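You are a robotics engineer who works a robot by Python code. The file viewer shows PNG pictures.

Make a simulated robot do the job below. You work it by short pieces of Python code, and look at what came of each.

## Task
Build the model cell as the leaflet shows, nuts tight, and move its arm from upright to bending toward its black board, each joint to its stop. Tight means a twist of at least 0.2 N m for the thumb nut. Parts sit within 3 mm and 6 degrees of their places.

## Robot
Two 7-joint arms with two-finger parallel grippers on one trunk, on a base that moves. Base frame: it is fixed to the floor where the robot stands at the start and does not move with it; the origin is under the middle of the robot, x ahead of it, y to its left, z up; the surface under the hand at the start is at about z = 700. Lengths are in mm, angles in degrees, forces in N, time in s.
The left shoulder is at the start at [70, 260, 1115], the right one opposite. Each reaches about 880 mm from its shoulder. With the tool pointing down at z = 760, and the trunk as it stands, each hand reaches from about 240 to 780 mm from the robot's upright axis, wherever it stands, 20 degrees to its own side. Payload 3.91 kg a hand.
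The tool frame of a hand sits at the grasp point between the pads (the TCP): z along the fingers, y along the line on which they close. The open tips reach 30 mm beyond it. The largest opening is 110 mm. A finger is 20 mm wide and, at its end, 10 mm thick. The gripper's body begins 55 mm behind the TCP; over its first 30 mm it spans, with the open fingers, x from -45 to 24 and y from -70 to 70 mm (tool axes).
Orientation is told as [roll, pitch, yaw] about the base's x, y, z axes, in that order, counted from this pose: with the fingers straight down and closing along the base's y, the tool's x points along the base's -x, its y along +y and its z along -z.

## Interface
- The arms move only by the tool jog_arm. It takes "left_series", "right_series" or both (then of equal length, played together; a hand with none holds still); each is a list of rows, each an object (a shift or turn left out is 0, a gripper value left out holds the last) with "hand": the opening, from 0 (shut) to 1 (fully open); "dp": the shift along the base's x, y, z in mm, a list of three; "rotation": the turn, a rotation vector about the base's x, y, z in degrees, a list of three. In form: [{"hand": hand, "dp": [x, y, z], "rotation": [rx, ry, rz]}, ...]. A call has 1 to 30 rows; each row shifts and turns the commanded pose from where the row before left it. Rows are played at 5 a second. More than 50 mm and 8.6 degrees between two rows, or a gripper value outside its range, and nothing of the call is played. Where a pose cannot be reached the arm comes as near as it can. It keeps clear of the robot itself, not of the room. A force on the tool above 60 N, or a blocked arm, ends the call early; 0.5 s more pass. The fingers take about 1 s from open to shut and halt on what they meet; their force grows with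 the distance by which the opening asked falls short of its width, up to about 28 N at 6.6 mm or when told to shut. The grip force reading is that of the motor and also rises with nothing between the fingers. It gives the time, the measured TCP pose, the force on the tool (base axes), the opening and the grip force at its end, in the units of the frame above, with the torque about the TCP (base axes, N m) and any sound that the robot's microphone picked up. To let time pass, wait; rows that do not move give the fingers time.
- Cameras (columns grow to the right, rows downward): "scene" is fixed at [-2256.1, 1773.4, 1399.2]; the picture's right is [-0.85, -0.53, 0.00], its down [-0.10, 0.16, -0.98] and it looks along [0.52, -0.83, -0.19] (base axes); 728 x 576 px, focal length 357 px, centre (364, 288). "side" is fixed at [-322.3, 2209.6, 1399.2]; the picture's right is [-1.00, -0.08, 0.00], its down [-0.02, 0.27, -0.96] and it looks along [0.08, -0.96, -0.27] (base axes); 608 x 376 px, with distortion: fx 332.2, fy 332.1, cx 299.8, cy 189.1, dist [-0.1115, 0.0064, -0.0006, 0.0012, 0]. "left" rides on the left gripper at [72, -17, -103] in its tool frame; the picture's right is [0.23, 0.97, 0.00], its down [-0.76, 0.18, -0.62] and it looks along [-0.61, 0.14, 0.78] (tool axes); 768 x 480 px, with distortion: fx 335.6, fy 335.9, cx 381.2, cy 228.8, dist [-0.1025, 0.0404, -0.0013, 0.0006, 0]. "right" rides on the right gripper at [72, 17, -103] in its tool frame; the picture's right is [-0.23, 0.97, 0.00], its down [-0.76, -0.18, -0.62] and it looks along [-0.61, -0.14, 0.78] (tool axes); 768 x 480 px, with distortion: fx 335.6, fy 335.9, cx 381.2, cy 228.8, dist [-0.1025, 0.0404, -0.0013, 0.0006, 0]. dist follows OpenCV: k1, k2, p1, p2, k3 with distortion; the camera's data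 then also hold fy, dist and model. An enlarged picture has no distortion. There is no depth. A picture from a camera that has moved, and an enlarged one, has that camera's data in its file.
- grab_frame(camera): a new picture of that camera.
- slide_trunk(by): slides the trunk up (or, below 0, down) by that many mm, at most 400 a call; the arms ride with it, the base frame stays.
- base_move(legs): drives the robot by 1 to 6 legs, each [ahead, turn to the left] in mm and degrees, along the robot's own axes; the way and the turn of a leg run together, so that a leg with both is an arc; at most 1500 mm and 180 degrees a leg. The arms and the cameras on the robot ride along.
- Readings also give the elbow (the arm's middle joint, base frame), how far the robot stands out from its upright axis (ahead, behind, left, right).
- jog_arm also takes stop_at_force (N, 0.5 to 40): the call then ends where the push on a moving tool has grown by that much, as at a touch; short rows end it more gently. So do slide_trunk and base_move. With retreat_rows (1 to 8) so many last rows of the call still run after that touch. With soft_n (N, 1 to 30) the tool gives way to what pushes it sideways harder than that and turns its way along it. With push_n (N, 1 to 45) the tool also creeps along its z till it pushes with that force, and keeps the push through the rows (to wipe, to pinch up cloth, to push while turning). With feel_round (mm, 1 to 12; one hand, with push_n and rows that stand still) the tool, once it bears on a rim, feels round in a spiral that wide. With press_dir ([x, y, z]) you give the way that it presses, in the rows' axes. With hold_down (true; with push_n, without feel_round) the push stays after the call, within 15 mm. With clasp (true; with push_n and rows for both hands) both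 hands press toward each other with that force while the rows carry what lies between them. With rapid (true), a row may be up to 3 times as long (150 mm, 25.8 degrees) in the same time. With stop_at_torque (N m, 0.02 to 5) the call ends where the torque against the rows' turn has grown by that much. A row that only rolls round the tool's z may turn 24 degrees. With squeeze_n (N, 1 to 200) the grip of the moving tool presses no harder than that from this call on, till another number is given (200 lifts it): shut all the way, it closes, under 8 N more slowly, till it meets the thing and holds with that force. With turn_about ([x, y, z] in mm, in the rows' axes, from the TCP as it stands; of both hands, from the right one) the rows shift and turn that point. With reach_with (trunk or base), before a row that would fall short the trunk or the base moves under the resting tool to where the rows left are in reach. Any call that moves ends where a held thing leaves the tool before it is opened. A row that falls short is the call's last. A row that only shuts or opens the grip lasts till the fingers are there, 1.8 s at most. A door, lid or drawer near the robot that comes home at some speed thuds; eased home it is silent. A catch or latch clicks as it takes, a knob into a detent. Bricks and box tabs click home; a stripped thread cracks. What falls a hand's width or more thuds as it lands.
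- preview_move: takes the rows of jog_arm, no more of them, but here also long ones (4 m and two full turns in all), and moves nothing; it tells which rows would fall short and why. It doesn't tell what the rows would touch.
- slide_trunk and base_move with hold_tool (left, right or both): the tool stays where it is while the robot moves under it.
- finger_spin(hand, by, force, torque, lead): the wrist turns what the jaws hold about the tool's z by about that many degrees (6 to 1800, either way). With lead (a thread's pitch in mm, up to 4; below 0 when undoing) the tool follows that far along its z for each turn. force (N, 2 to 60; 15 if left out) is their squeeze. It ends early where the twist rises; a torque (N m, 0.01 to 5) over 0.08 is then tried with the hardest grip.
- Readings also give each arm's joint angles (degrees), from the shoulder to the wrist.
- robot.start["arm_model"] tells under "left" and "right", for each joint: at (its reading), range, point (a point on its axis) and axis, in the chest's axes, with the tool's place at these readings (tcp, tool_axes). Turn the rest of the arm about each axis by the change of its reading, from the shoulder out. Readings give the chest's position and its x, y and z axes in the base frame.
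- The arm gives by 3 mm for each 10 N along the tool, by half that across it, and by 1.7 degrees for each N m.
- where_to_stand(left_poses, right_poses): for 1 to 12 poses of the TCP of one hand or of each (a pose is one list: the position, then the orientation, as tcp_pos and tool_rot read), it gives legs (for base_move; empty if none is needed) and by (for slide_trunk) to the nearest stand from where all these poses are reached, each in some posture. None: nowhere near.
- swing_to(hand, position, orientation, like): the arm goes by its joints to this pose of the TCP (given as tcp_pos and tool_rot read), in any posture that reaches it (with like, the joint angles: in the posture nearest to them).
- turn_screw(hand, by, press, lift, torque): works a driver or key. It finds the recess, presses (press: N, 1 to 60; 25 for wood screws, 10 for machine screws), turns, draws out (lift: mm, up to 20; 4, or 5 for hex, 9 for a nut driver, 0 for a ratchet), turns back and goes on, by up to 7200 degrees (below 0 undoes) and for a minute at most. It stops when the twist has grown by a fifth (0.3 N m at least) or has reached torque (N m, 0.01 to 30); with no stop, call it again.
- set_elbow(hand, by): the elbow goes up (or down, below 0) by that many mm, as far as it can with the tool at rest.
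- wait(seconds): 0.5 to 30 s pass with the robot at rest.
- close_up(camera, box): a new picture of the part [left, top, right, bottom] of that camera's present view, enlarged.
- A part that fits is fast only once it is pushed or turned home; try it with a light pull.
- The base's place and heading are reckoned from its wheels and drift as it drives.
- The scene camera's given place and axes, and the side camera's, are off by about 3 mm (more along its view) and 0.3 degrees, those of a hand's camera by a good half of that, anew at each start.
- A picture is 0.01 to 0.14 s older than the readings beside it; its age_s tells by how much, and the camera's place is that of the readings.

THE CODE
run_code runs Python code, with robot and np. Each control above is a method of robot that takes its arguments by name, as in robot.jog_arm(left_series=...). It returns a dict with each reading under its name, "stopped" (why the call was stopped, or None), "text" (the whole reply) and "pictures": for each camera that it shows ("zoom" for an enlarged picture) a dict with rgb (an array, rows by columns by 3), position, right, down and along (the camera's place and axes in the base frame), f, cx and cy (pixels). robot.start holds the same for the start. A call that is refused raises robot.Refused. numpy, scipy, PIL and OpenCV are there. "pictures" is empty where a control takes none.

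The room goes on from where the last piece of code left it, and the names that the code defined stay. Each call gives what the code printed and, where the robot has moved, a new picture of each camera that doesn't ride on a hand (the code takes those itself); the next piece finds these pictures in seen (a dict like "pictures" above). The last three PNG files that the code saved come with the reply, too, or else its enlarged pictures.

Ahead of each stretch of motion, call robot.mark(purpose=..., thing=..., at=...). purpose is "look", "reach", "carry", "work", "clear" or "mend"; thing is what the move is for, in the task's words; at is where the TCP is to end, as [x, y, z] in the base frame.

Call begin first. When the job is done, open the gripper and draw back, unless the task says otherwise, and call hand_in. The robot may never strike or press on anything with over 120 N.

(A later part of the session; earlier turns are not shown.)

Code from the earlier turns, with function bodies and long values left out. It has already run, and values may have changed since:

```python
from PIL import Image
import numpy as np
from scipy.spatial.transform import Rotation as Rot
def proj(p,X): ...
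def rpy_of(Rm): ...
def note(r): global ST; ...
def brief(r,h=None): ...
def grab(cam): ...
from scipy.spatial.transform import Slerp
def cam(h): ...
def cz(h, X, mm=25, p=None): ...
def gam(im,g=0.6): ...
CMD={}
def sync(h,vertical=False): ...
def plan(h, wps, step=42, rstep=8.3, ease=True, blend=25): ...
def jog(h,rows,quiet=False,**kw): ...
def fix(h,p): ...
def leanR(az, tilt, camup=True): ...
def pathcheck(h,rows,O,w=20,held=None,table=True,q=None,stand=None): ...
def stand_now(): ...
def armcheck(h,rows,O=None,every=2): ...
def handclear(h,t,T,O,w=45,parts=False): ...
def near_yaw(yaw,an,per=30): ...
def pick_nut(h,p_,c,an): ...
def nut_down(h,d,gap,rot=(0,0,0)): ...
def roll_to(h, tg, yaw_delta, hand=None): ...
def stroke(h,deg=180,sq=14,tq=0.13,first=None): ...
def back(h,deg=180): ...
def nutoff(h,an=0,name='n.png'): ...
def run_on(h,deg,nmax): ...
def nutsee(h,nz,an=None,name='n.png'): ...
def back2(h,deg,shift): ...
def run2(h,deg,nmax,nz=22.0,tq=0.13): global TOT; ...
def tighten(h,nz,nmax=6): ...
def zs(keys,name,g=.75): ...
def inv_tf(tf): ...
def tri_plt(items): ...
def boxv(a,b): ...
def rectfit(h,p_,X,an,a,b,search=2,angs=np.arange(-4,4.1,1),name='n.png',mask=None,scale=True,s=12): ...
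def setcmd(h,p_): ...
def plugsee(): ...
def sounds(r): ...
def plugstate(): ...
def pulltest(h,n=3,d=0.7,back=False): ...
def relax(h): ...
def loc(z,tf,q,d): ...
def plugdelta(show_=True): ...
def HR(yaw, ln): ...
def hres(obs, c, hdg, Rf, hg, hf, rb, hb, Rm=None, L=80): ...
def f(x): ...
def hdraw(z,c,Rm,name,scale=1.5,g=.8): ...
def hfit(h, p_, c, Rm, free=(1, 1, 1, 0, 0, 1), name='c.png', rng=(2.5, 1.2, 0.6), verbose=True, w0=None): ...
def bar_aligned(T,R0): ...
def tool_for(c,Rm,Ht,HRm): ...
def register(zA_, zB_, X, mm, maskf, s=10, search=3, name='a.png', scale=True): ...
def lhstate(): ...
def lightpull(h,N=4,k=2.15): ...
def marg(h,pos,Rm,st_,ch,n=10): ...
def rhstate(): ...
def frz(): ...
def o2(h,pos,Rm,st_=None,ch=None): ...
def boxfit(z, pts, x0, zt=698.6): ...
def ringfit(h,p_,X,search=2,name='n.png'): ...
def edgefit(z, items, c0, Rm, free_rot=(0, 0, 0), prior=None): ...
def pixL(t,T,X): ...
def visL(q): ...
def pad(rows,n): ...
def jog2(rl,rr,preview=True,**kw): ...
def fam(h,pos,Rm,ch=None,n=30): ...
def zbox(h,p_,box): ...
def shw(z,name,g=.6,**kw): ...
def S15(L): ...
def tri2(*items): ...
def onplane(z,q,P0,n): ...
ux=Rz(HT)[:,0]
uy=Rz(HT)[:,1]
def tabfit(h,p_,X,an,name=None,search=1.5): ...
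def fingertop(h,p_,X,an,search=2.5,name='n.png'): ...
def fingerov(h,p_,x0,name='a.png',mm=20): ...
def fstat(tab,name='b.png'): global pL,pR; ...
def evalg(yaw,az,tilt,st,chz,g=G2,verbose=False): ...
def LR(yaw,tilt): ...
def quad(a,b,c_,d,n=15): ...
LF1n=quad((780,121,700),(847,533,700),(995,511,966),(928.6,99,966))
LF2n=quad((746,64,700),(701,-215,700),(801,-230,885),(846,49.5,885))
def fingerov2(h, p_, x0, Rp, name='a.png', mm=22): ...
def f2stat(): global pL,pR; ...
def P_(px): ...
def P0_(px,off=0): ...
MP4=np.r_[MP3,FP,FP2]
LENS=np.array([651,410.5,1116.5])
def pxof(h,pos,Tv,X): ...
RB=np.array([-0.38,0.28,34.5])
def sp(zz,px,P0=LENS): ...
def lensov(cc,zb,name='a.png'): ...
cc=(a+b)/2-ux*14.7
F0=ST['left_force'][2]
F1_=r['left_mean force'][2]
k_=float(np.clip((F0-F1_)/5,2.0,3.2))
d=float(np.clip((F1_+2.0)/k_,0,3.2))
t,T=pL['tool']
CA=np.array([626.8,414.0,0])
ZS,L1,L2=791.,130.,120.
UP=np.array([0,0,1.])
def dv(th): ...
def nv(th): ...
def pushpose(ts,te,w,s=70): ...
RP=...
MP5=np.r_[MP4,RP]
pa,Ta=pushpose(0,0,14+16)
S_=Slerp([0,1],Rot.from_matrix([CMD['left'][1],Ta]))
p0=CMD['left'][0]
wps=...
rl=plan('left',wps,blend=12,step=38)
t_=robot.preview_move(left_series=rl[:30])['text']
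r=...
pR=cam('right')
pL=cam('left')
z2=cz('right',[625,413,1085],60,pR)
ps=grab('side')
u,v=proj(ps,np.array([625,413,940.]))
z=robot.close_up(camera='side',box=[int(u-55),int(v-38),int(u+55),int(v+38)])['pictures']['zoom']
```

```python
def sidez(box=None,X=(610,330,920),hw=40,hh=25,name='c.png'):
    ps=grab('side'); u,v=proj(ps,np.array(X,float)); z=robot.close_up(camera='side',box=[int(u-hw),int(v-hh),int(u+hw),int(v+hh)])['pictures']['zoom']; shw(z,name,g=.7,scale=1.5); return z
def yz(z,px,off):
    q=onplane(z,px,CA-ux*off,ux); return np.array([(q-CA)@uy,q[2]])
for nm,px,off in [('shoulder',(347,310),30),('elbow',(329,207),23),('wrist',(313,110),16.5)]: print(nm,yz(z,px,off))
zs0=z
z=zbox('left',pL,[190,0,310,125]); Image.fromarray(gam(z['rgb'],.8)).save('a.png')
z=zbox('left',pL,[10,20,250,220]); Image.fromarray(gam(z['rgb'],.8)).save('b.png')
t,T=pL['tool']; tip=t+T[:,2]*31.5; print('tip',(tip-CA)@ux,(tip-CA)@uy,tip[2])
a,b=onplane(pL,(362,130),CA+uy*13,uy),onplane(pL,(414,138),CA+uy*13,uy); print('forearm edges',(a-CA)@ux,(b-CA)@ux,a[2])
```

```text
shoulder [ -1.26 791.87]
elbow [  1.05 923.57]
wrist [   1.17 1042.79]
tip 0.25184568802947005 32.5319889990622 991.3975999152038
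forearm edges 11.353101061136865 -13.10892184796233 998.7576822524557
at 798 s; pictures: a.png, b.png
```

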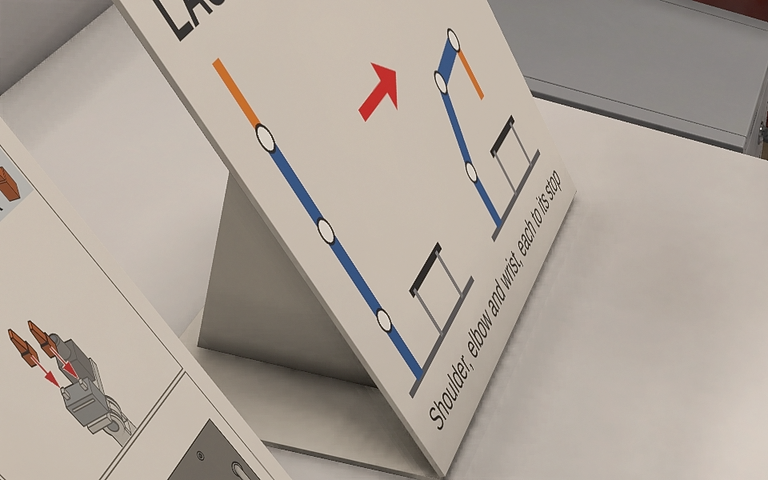

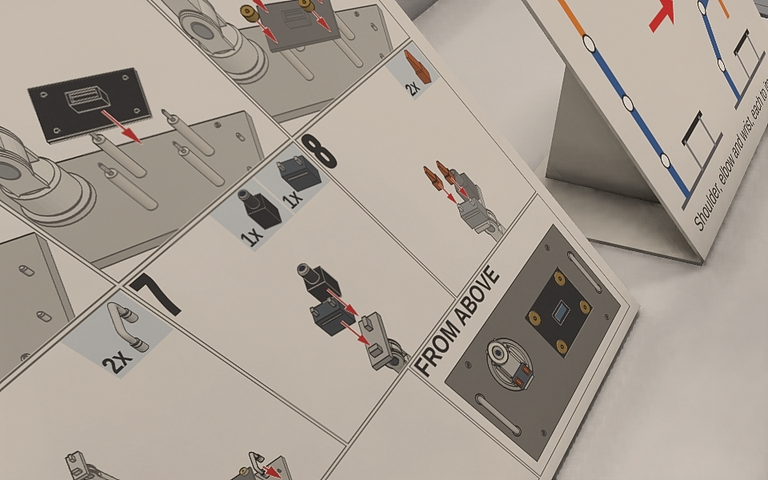

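```python
z=zbox('left',pL,[190,0,310,125])
A_=np.array([746,64,700.]); eh=np.array([701,-215,700.])-A_; eh/=np.linalg.norm(eh); ev=np.array([846,49.5,885.])-A_; ev-=eh*(ev@eh); ev/=np.linalg.norm(ev); nn=np.cross(eh,ev)
def lf(px): q=onplane(z,px,A_,nn)-A_; return np.array([q@eh,q@ev])
for pts in ([(420,381),(384,320),(325,231),(265,138),(216,62)],[(500,228),(472,171),(440,82),(453,39),(483,98)]):
    P_=np.array([lf(p_) for p_ in pts]); D=np.diff(P_,axis=0); print(np.linalg.norm(D,axis=1),np.degrees(np.arctan2(D[:,0],D[:,1])))
Image.fromarray(pL['rgb']).save('a.png')
```

```text
[30.65 42.75 38.87 28.5 ] [ 2.63 -3.34 -1.86 -1.82]
[30.35 41.27 37.99 30.06] [  2.05  19.32  78.98 176.31]
at 798 s; pictures: a.png
```

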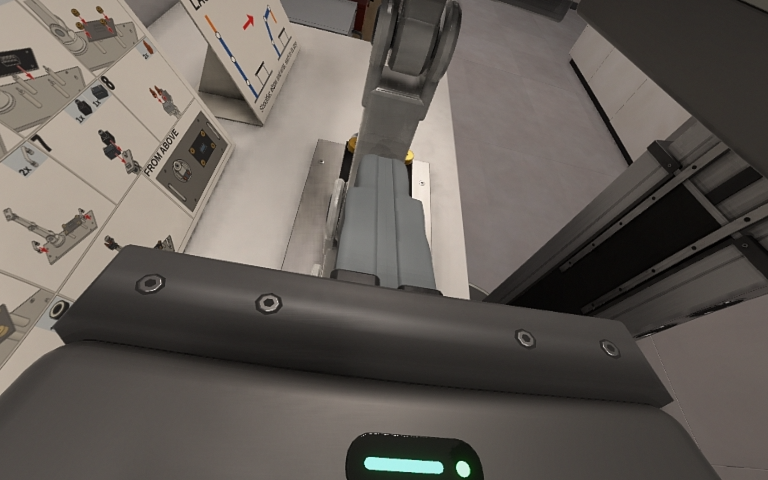

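```python
fix('left',pL)
def rowsto(h,poses):
    rows=[];p0,r0=CMD[h]
    for p_,r_ in poses:
        rows.append({'dp':[float(x) for x in p_-p0],'rotation':[float(x) for x in np.degrees(Rot.from_matrix(r_@r0.T).as_rotvec())]}); p0,r0=p_,r_
    return rows
ZS=791.5; L1=130.5; WF=12
poses=[pushpose(0,0,w) for w in (25,20,16,WF)]+[pushpose(a,0,WF) for a in np.arange(1.25,15.1,1.25)]
rows=rowsto('left',poses); print(robot.preview_move(left_series=rows)['text'])
robot.mark(purpose='work',thing="model's shoulder joint",at=[float(x) for x in pushpose(20,0,WF)[0]])
r=jog('left',rows+[{},{}],stop_at_force=8); print(r.get('left_mean force'),sounds(r))
pL=cam('left'); shw(pL,'a.png',g=.8); zs=sidez(X=(615,370,930),hw=50,hh=36)
```

```text
every row is in reach
left pos [623.9, 405.7, 1000.8] rot [0.6, 64.6, 82.2] F [1.4, 2.9, 1.0] T [0.01, -0.01, 0.0] w 0.2 g 21.8 q [86.1, 38.9, -101.2, 124.7, -19.8, 13.4, -108.1] elb [570.6, 862.1, 1163.1]
t 801.7 base [251.5, 342.8, 7.1] chest [249.1, 345.1, 1191.6] stopped None
["left joints allow a turn about the tool's z of: [60.0, -280.0]"]
  off cmd [-1.44  1.69 -1.42]
[0.78, 2.77, 1.4] []
at 802 s; pictures: scene, side, a.png, c.png
```

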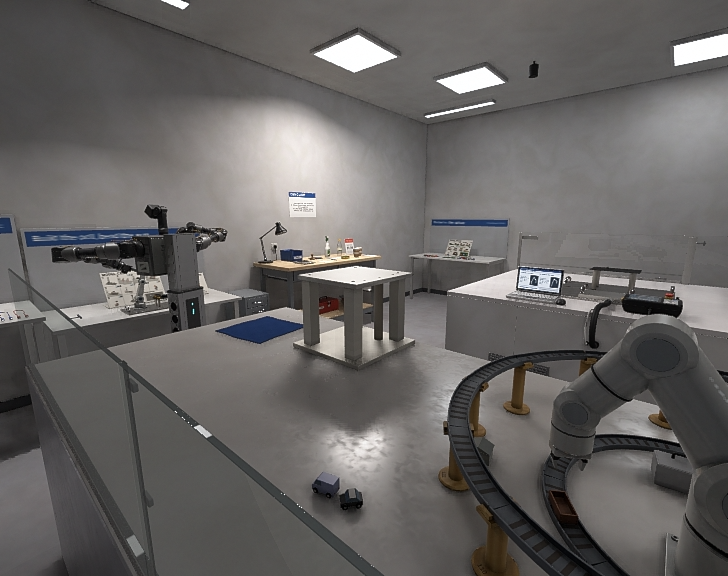

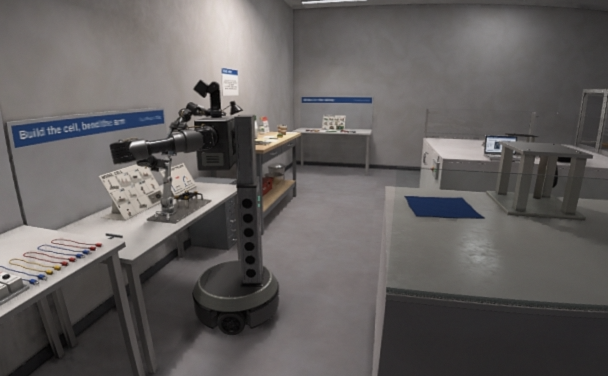

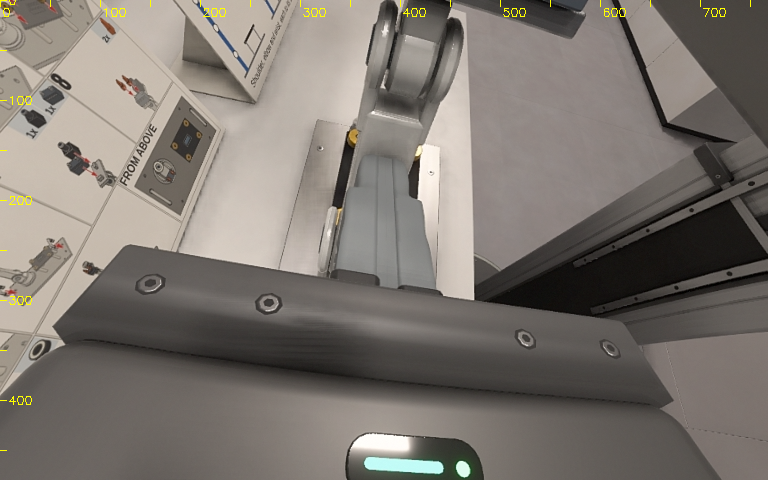

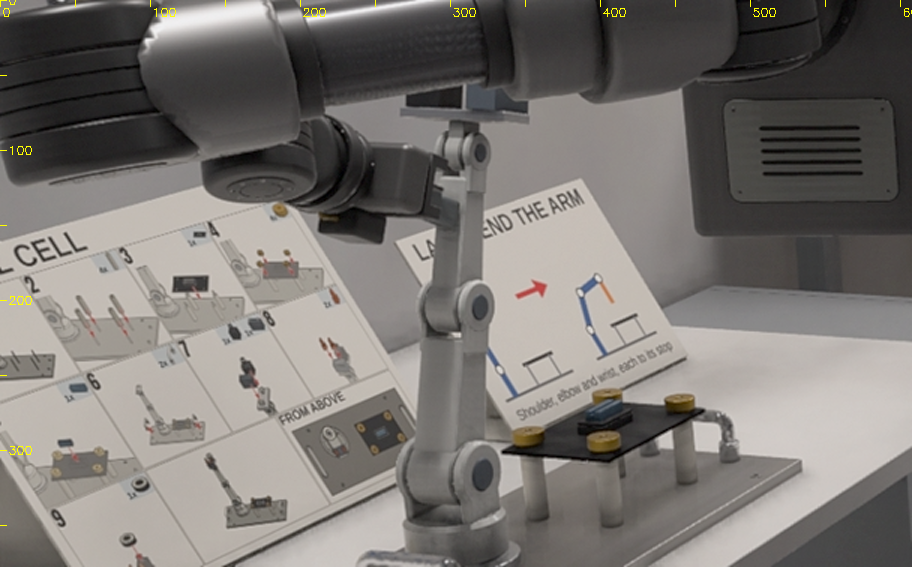

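```python
def angles(z,s,e,w,k=1.5):
    S=yz(z,np.array(s)/k,30);E=yz(z,np.array(e)/k,23)-[2.3,0];Wr=yz(z,np.array(w)/k,16.5)-[2.4,0]
    a1=np.degrees(np.arctan2(-(E-S)[0],(E-S)[1])); a2=np.degrees(np.arctan2(-(Wr-E)[0],(Wr-E)[1]))
    print('S',S,'E',E,'W',Wr,'lengths',np.linalg.norm(E-S).round(1),np.linalg.norm(Wr-E).round(1),'upper',a1.round(1),'fore',a2.round(1)); return S,E,Wr
angles(zs,(482,473),(479,307),(481,152))
rows=rowsto('left',[pushpose(a,0,WF) for a in np.arange(16,27.1,1.0)])
r=jog('left',rows+[{},{}],stop_at_force=2.5); print(r.get('left_mean force'),sounds(r))
pL=cam('left'); t,T=pL['tool']; tip=t+T[:,2]*31.5; print('tip',(tip-CA)@ux,(tip-CA)@uy,tip[2],'arc angle',np.degrees(np.arctan2(-(tip-CA)@uy,tip[2]-ZS))+np.degrees(np.arctan2(WF+3,200)))
zs=sidez(X=(615,370,930),hw=50,hh=36)
```

```text
S [ -2.31 793.48] E [-34.06 918.99] W [ -67.56 1034.46] lengths 129.5 120.2 upper 14.2 fore 16.2
left pos [618.1, 367.4, 993.5] rot [0.1, 57.2, 81.8] F [0.4, 0.5, -0.7] T [0.01, -0.03, 0.0] w 0.2 g 22.0 q [90.4, 30.3, -102.4, 125.3, -23.8, 5.6, -101.6] elb [606.8, 816.2, 1186.5]
t 804.7 base [251.5, 342.8, 7.0] chest [250.0, 344.7, 1189.7] stopped stopped in row 13 (left hand): the force on the tool changed by as much as was asked; the commanded pose now lies on the row's line, as far along as the tool got
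["left joints allow a turn about the tool's z of: [70.0, -270.0]", "stopped in row 13 (left hand): the force on the tool changed by as much as was asked; the commanded pose now lies on the row's line, as far along as the tool got"]
  off cmd [-1.04  5.92 -0.05]
None []
tip -2.4963312554105332 -74.71639150373343 978.7878622098572 arc angle 26.03812695862282
at 805 s; pictures: scene, side, c.png
```

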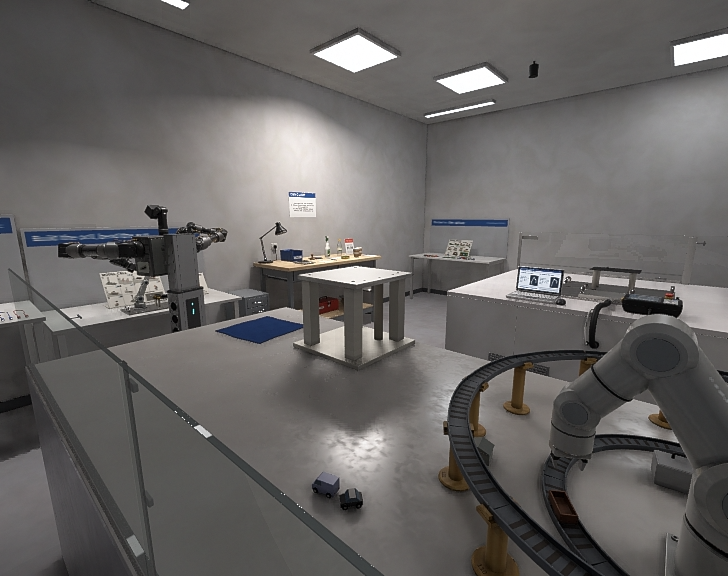

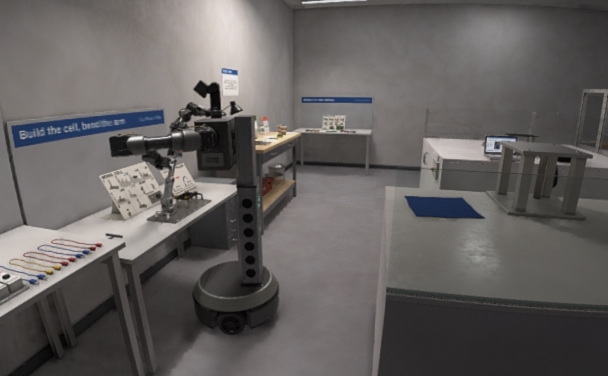

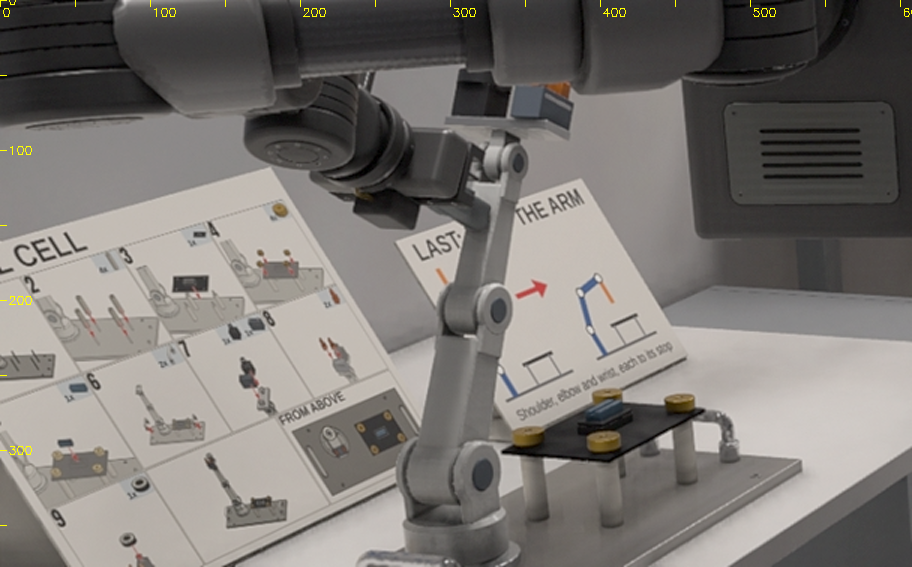

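```python
S,E,Wr=angles(zs,(482,473),(498,311),(519,164))
shw(pL,'a.png',g=.8)
```

```text
S [ -2.31 793.48] E [-57.51 909.94] W [-115.14 1015.99] lengths 128.9 120.7 upper 25.4 fore 28.5
at 805 s; pictures: a.png
```

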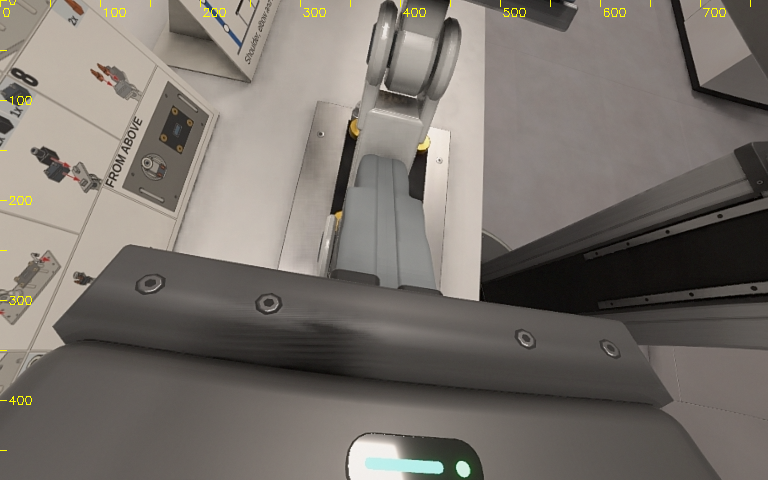

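```python
sync('left'); fix('left',pL)
TS=25.0
print(pushpose(TS,3,WF)[0]-CMD['left'][0])
rows=rowsto('left',[pushpose(TS,a,WF) for a in [4.5]+list(np.arange(7,40.1,3.0))])
print(robot.preview_move(left_series=rows)['text'])
robot.mark(purpose='work',thing="model's elbow joint",at=[float(x) for x in pushpose(TS,62,WF)[0]])
r=jog('left',rows+[{},{}],stop_at_force=13); print(r.get('left_mean force'),sounds(r))
pL=cam('left'); shw(pL,'a.png',g=.8); t,T=pL['tool']; tip=t+T[:,2]*31.5; print('tip',(tip-CA)@ux,(tip-CA)@uy,tip[2])
zs=sidez(X=(615,370,930),hw=50,hh=36)
```

```text
[ 2.08 -2.53 -0.36]
every row is in reach
left pos [612.7, 319.3, 978.8] rot [0.1, 30.6, 81.5] F [-0.5, 1.0, 4.9] T [0.01, 0.05, -0.02] w 0.2 g 21.8 q [104.2, 7.8, -104.0, 120.7, -42.3, 1.9, -81.3] elb [652.3, 677.3, 1271.0]
t 807.9 base [251.5, 342.8, 7.1] chest [249.5, 345.0, 1189.7] stopped None
["left joints allow a turn about the tool's z of: [90.0, -250.0]"]
  off cmd [-0.06  1.56  0.52]
[-1.13, 1.87, 4.44] []
tip 0.08386890589000132 -112.41942540990195 952.3101503753885
at 808 s; pictures: scene, side, a.png, c.png
```

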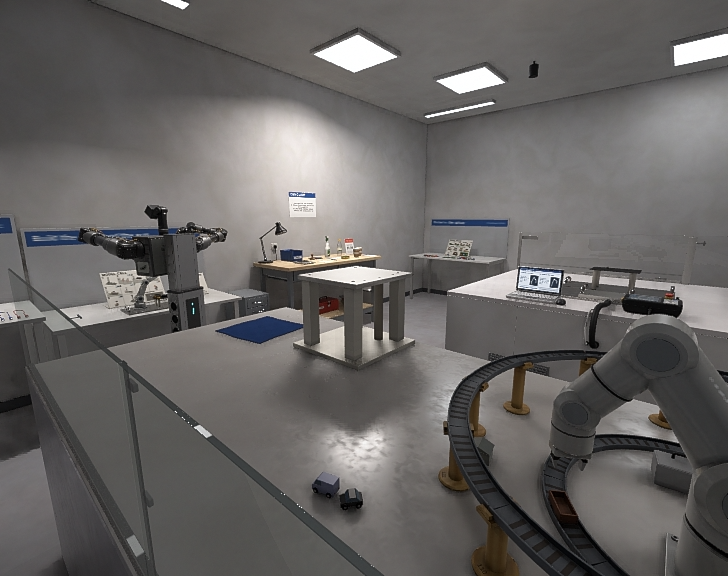

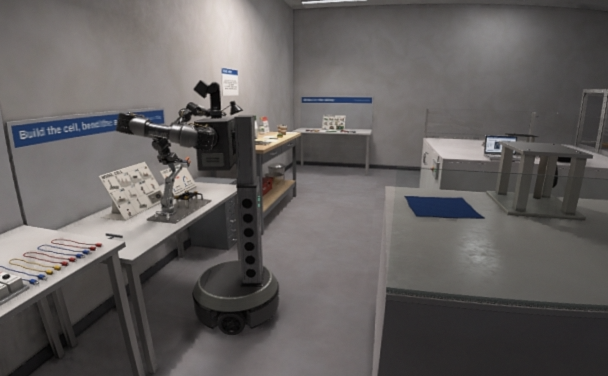

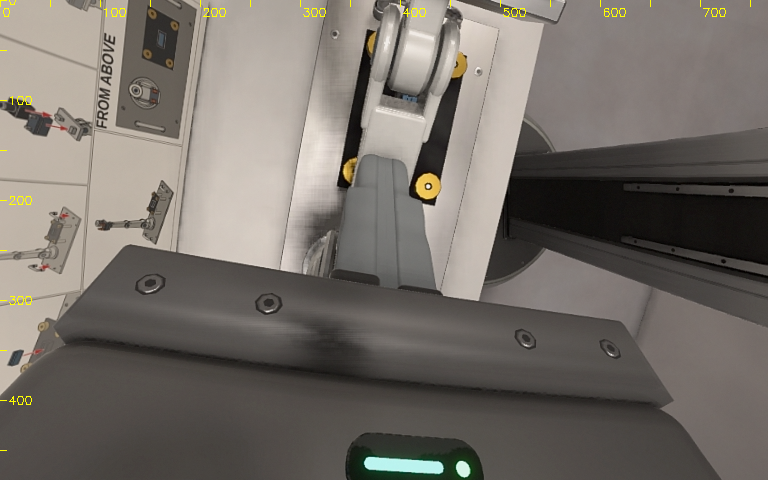

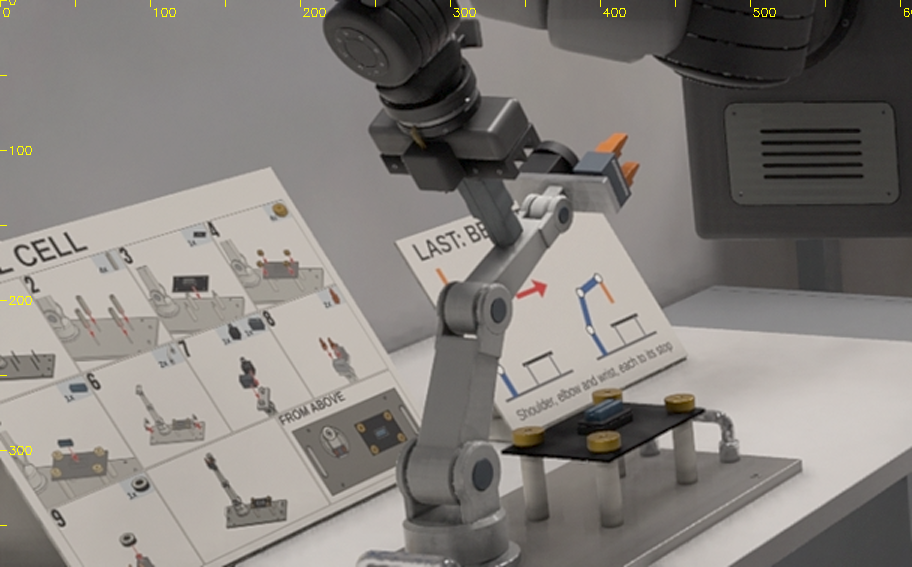

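```python
angles(zs,(482,473),(498,311),(564,215))
fix('left',pL)
rows=rowsto('left',[pushpose(TS,a,WF) for a in list(np.arange(43,55.1,3.0))+list(np.arange(56.5,80,1.5))])
print(len(rows),robot.preview_move(left_series=rows)['text'])
r=jog('left',rows,stop_at_force=5); print(r.get('left_mean force'),sounds(r))
pL=cam('left'); shw(pL,'a.png',g=.8); t,T=pL['tool']; tip=t+T[:,2]*31.5; print('tip',(tip-CA)@ux,(tip-CA)@uy,tip[2])
zs=sidez(X=(615,370,930),hw=50,hh=36)
```

```text
S [ -2.31 793.48] E [-57.51 909.94] W [-169.46  963.13] lengths 128.9 123.9 upper 25.4 fore 64.6
21 every row is in reach
left pos [609.2, 304.1, 964.2] rot [0.1, 19.0, 81.9] F [0.1, 0.6, 0.2] T [-0.04, -0.04, 0.02] w 0.2 g 21.8 q [108.5, -2.6, -106.0, 115.9, -48.2, 4.9, -74.9] elb [647.8, 608.8, 1300.4]
t 809.9 base [251.5, 342.8, 7.1] chest [250.1, 344.8, 1189.6] stopped stopped in row 7 (left hand): the force on the tool changed by as much as was asked; the commanded pose now lies on the row's line, as far along as the tool got
["left joints allow a turn about the tool's z of: [100.0, -250.0]", "stopped in row 7 (left hand): the force on the tool changed by as much as was asked; the commanded pose now lies on the row's line, as far along as the tool got"]
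  off cmd [ 0.42 13.65 25.38]
None []
tip 0.08428924452156512 -122.49063628332651 933.7625828234009
at 810 s; pictures: scene, side, a.png, c.png
```

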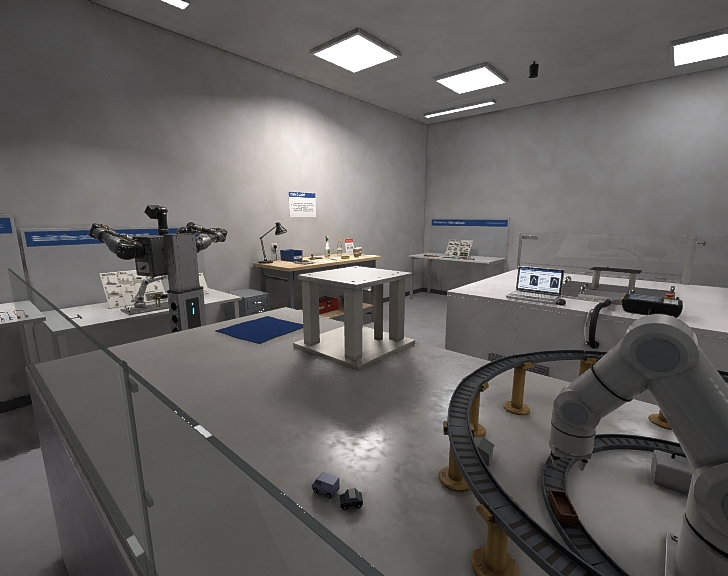

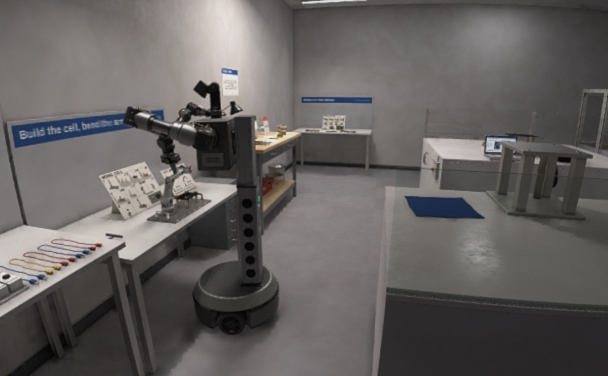

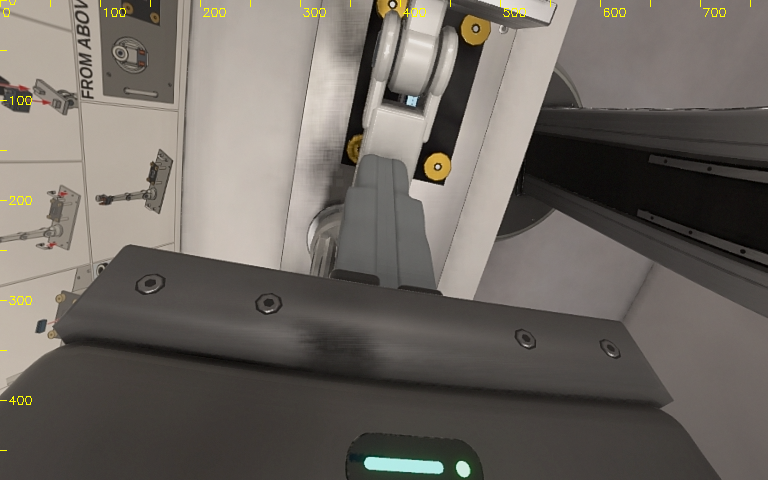

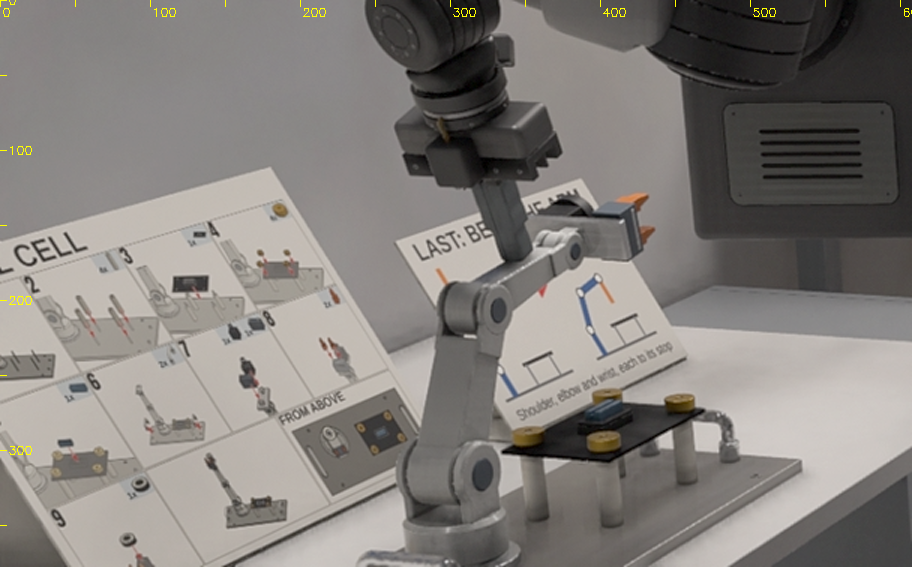

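```python
S,E,Wr=angles(zs,(482,473),(498,311),(575,252))
sync('left'); zs_a=zs; tip0=tip.copy()
r=jog('left',[{}]*9,push_n=11); print(r.get('left_mean force'),sounds(r)); sync('left')
pL=cam('left'); t,T=pL['tool']; tip=t+T[:,2]*31.5; print('tip',(tip-CA)@ux,(tip-CA)@uy,tip[2],'moved',tip-tip0)
zs=sidez(X=(615,370,930),hw=50,hh=36)
```

```text
S [ -2.31 793.48] E [-57.51 909.94] W [-179.77  929.63] lengths 128.9 123.8 upper 25.4 fore 80.8
left pos [609.1, 304.1, 964.2] rot [0.1, 19.0, 81.9] F [-1.2, 2.7, 11.2] T [0.05, 0.06, -0.02] w 0.2 g 21.7 q [108.4, -2.6, -106.0, 115.8, -48.2, 5.0, -75.1] elb [647.8, 608.8, 1300.4]
t 811.9 base [251.5, 342.8, 7.1] chest [250.0, 343.5, 1189.1] stopped None
["left joints allow a turn about the tool's z of: [100.0, -250.0]"]
  off cmd [-0.1  0.   0. ]
[-1.14, 2.45, 10.0] []
tip -0.01937830325788777 -122.45357502471819 933.6538813549677 moved [-0.1   0.05 -0.11]
at 812 s; pictures: scene, side, c.png
```

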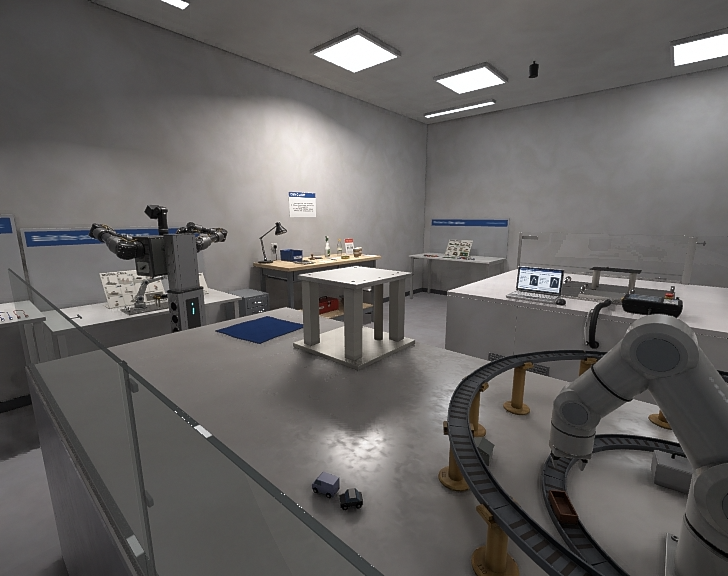

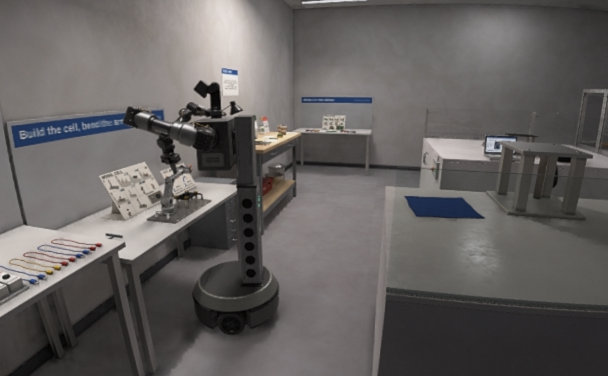

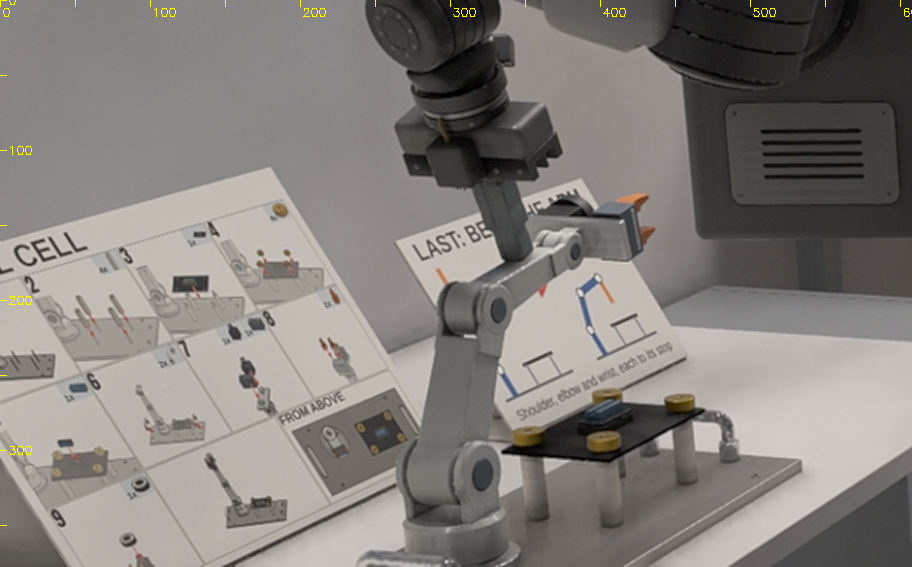

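```python
CR=np.array([625,414.3,0.]); WR=CR+UP*791+130.5*dv(25)+120*dv(80); print(WR)
def wpose(th,back=0,Wc=None,xo=30):
    Wc=WR if Wc is None else Wc
    lam=-8+(th-80)*0.62; Tp=LR(81.7,lam); B=Wc+ux*xo+23*dv(th)+17*nv(th)
    return B-Tp[:,2]*(31.5+back),Tp
Ps=[wpose(80,30)]+[wpose(th) for th in (80,105,130,155,180,195)]
st,chz=stand_now()
for dz,dx in ((0,0),(100,0),(150,0),(0,60),(0,90)):
    s2=(st[0]-dx*np.cos(np.radians(st[2])),st[1]-dx*np.sin(np.radians(st[2])),st[2])
    print('trunk',dz,'back',dx,[round(marg('right',p_,T_,s2,chz+dz)) for p_,T_ in Ps])
w=robot.where_to_stand(right_poses=[[float(x) for x in list(p_)+list(rpy_of(T_))] for p_,T_ in Ps]); print(w['text'] if isinstance(w,dict) else w)
print([k for k in robot.start if k not in('pictures',)]); print([ (k,robot.start[k]) for k in robot.start if 'trunk' in k])
```

```text
[599.98 242.79 930.11]
trunk 0 back 0 [0, 0, -7, -1, -1, -5, -1]
trunk 100 back 0 [2, 4, -2, -3, 0, 8, 13]
trunk 150 back 0 [6, 9, 3, 3, 7, 16, 21]
trunk 0 back 60 [12, 12, 5, 1, 2, 5, 9]
trunk 0 back 90 [19, 18, 12, 8, 8, 11, 15]
legs: [[0.0, -90.0], [-75.0, 0.0], [0.0, 90.0]]
by: 0.0
['stopped', 'text', 'time', 'left_tcp_pos', 'left_tool_rot', 'left_force', 'left_ft_torque', 'left_grip_width', 'left_grasp_force', 'left_joint angles', 'left_elbow', 'right_tcp_pos', 'right_tool_rot', 'right_force', 'right_ft_torque', 'right_grip_width', 'right_grasp_force', 'right_joint angles', 'right_elbow', 'trunk travel left (down, up)', 'robot x, y, heading', 'stands out', 'chest position', 'chest axes', 'arm_model']
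[('trunk travel left (down, up)', [-625.0, 315.0])]
at 812 s; pictures: scene, side
```

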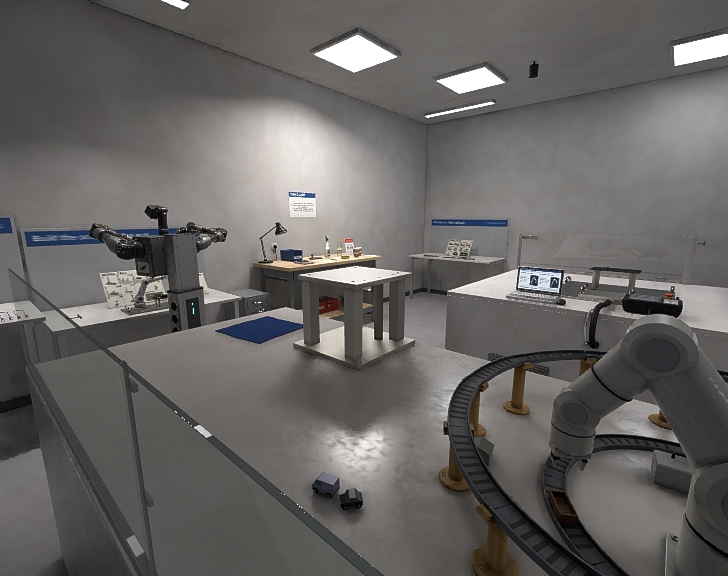

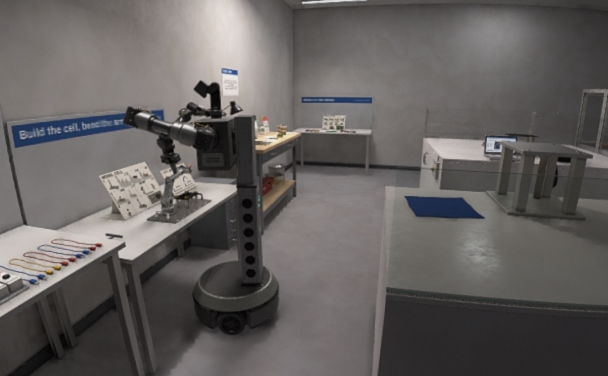

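```python
print(marg('right',CMD['right'][0],CMD['right'][1],st,chz+85),marg('right',CMD['right'][0],CMD['right'][1],st,chz+170))
robot.mark(purpose='clear',thing="model's arm",at=[609,304,1134])
r=robot.slide_trunk(by=170,hold_tool='right'); brief(r); print(sounds(r)); sync('left'); sync('right')
zs=sidez(X=(615,370,930),hw=50,hh=36)
```

```text
-2.640494349179278 -0.22383390206871923
left pos [611.3, 302.1, 1128.6] rot [0.1, 19.0, 81.9] F [-0.2, -0.5, 0.4] T [0.02, -0.02, 0.02] w 0.2 g 21.6 q [107.7, -2.9, -106.8, 115.5, -47.9, 4.2, -75.4] elb [652.6, 606.5, 1463.2]
right pos [668.0, 139.5, 1151.1] rot [0.1, -50.1, 82.0] F [-0.4, 0.1, 0.4] T [-0.03, 0.01, 0.04] w 69.5 g 0.1 q [98.9, 77.8, -110.5, 135.4, -32.7, 9.1, 72.8] elb [505.7, -257.1, 1368.6]
t 815.1 base [251.5, 342.8, 7.1] chest [250.4, 344.0, 1361.2] stopped None
[]
at 815 s; pictures: scene, side, c.png
```

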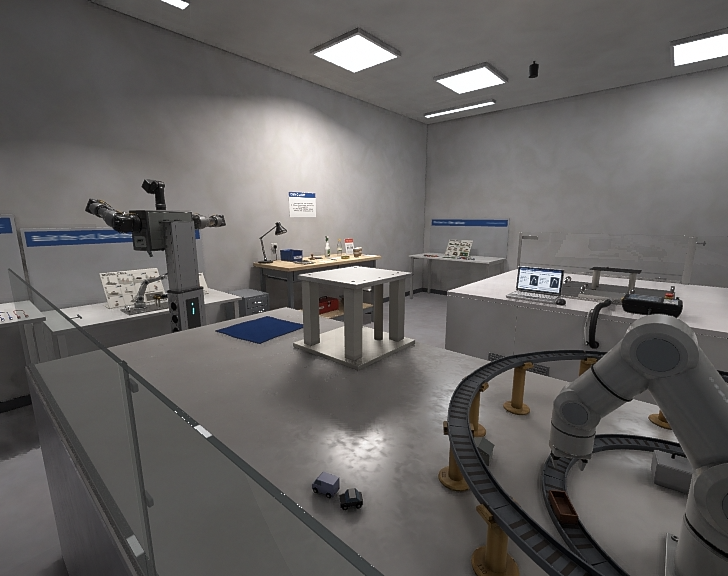

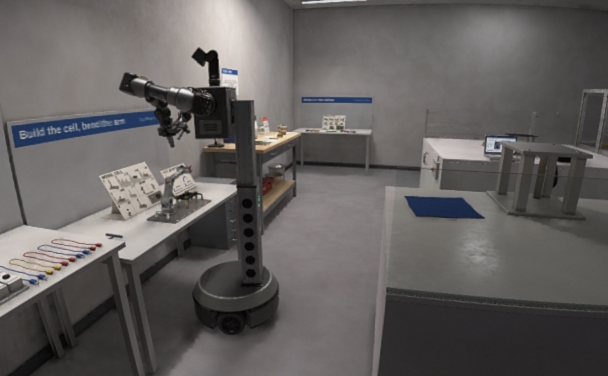

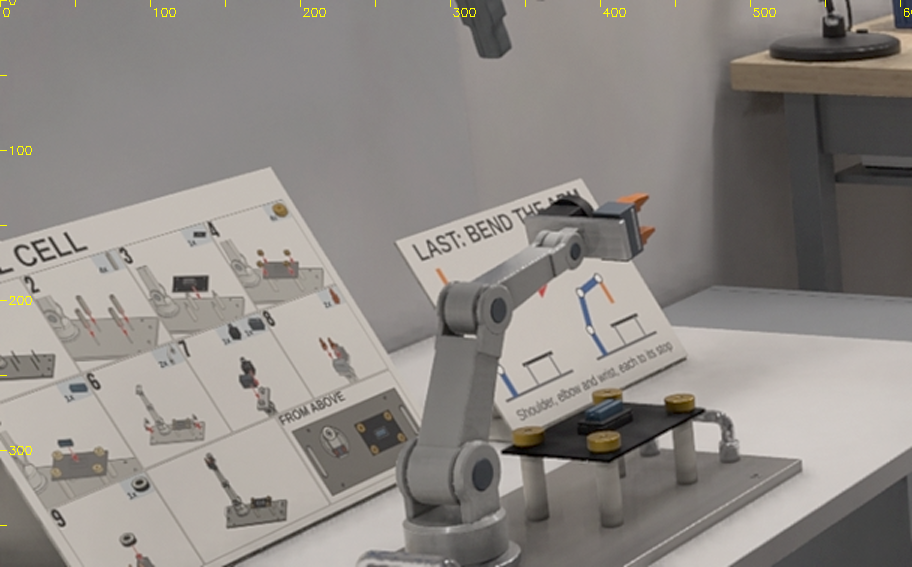

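```python
pL=cam('left'); pR=cam('right'); fix('left',pL); fix('right',pR)
def modelpts(th,ts=25,tf=80,C=CR):
    S=C+UP*791; E=S+130.5*dv(ts); Wc=E+120*dv(tf); P=[]
    def box(o,a,x,d,n):
        for xx in np.linspace(*x,max(2,int((x[1]-x[0])/7)+1)):
            for dd in np.linspace(*d,max(2,int((d[1]-d[0])/7)+1)):
                for nn in np.linspace(-n,n,max(2,int(2*n/7)+1)): P.append(o+ux*xx+dd*dv(a)+nn*nv(a))
    box(S,ts,(-28,28),(-25,130),20); box(E,tf,(-22,22),(-22,22),22); box(E,tf,(-14,14),(20,105),13)
    for a in np.arange(0,360,20):
        for xx in (-17,0,17): P.append(Wc+ux*xx+16*dv(a))
    body=len(P)
    box(Wc,th,(-46,46),(23,29.5),17); plate=len(P)
    box(Wc,th,(-42,-16),(29.5,55.5),22); box(Wc,th,(11,41.3),(29.5,57.5),15); box(Wc,th,(-37,-21),(55.5,87.5),21); box(Wc,th,(17.5,35),(57.5,75.5),9)
    for a in np.radians(np.arange(0,360,20)):
        for dd in (57.5,69.5): P.append(Wc+ux*(26.3+21*np.cos(a))+21*np.sin(a)*nv(th)+dd*dv(th))
    P=np.array(P); return P[:body],P[body:plate],P[plate:]
def edgepts(th,Wc): return [Wc+ux*x_+d_*dv(th)+17*nv(th) for x_ in(-46,46) for d_ in(23,29.5)]
WL=WR+(CA-CR)+[0,0,1]
z=cz('left',WL-uy*35,60,pL); shw(z,'a.png',g=.8,pts=edgepts(80,WL))
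M80=np.concatenate(modelpts(80))
ph,Th=wpose(80,28)
rr=[{}]*3+plan('right',[(ph+[15,-45,75],LR(81.7,12)),(ph,Th)],blend=20,step=36); rr[4]['hand']=0
rl=plan('left',[([640,620,1170],leanR(81.7,19,True))]); rl[1]['hand']=80/110
n=max(len(rl),len(rr)); print(n,robot.preview_move(left_series=pad(rl,n),right_series=pad(rr,n))['text'])
pathcheck('right',rr,np.r_[M80,LF1n,LF2n],w=10); armcheck('right',rr,np.r_[M80,LF1n,LF2n]); armcheck('left',rl,np.r_[M80,LF1n])
for th in (80,105,130,155,180,195):
    p_,T_=wpose(th); b_,pl_2,pa_=modelpts(th); print(th,p_.round(0),'arm',round(handclear('right',p_,T_,b_,0)),'parts',round(handclear('right',p_,T_,pa_,0)),'lowest',pa_[:,2].min().round(0))
```

```text
12 every row is in reach
clearance along path [165, 165, 165, 158, 142, 127, 113, 100, 83, 60, 40, 29]
arm clearance ['267..267', '267..267', '253..253', '232..232', '205..205', '160..160', '150..150']
arm clearance ['283..283', '305..305', '337..337', '382..382', '422..422']
80 [627. 223. 982.] arm 7 parts 3 lowest 914.0
105 [625. 208. 972.] arm 6 parts 4 lowest 887.0
130 [624. 198. 957.] arm 5 parts 5 lowest 858.0
155 [623. 194. 941.] arm 5 parts 6 lowest 842.0
180 [624. 196. 926.] arm 3 parts 7 lowest 843.0
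195 [624. 200. 918.] arm 3 parts 7 lowest 840.0
at 815 s; pictures: scene, side, a.png
```

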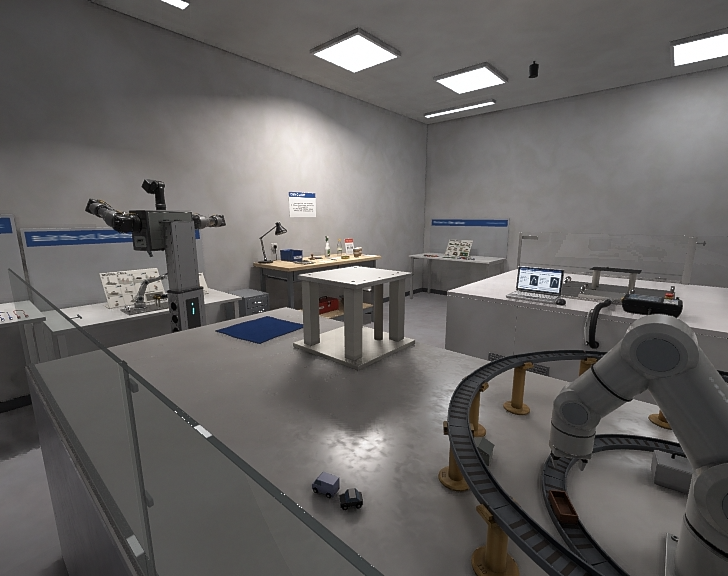

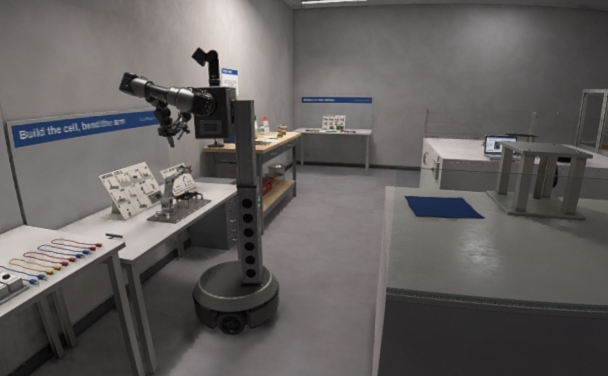

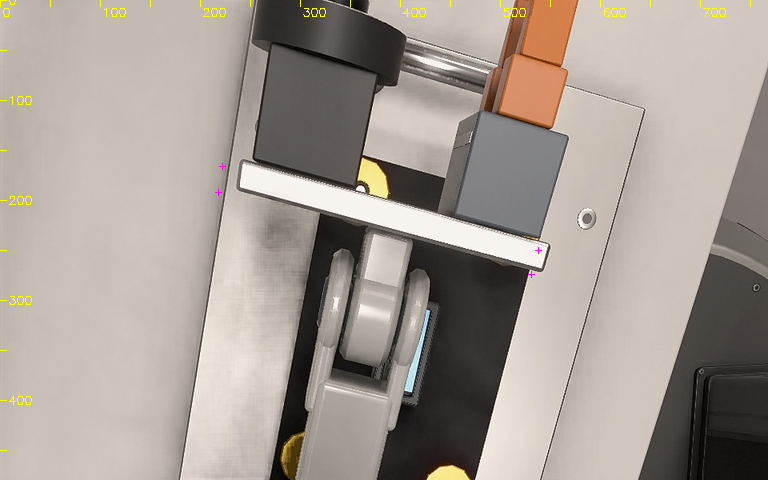

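```python
robot.mark(purpose='reach',thing="model's wrist joint",at=[float(x) for x in wpose(80)[0]])
r=jog2(rl,rr+[{}]); print(sounds(r))
pR=cam('right'); t,T=pR['tool']; tip=t+T[:,2]*31.5; print(t,rpy_of(T),'tip',(tip-WR)@ux,(tip-WR)@uy,tip[2]-WR[2])
z=cz('right',WR-uy*25+[0,0,20],55,pR); shw(z,'a.png',g=.8,pts=edgepts(80,WR))
zs=sidez(X=(605,260,930),hw=32,hh=22)
```

```text
left pos [639.4, 620.5, 1169.0] rot [0.0, 18.9, 81.4] F [0.2, -0.9, -0.4] T [0.01, -0.02, 0.0] w 79.6 g 0.1 q [118.3, 45.9, -117.7, 126.0, -55.6, 20.3, -113.7] elb [512.7, 891.4, 1483.1]
right pos [629.4, 229.9, 1011.1] rot [-0.3, 8.0, 81.7] F [0.5, 0.7, 0.2] T [-0.02, 0.0, 0.03] w 0.0 g 22.0 q [96.2, 12.7, -120.2, 127.7, -69.7, -7.5, 126.9] elb [730.8, 85.0, 1383.9]
t 818.2 base [251.5, 342.8, 7.1] chest [250.2, 344.4, 1358.5] stopped None
["left joints allow a turn about the tool's z of: [60.0, -280.0]", "right joints allow a turn about the tool's z of: [40.0, -300.0]"]
[]
[ 627.63  228.1  1011.5 ] [-0.29  7.9  81.64] tip 29.63478076909063 -14.874550030559544 50.185667519122035
at 818 s; pictures: scene, side, a.png, c.png
```

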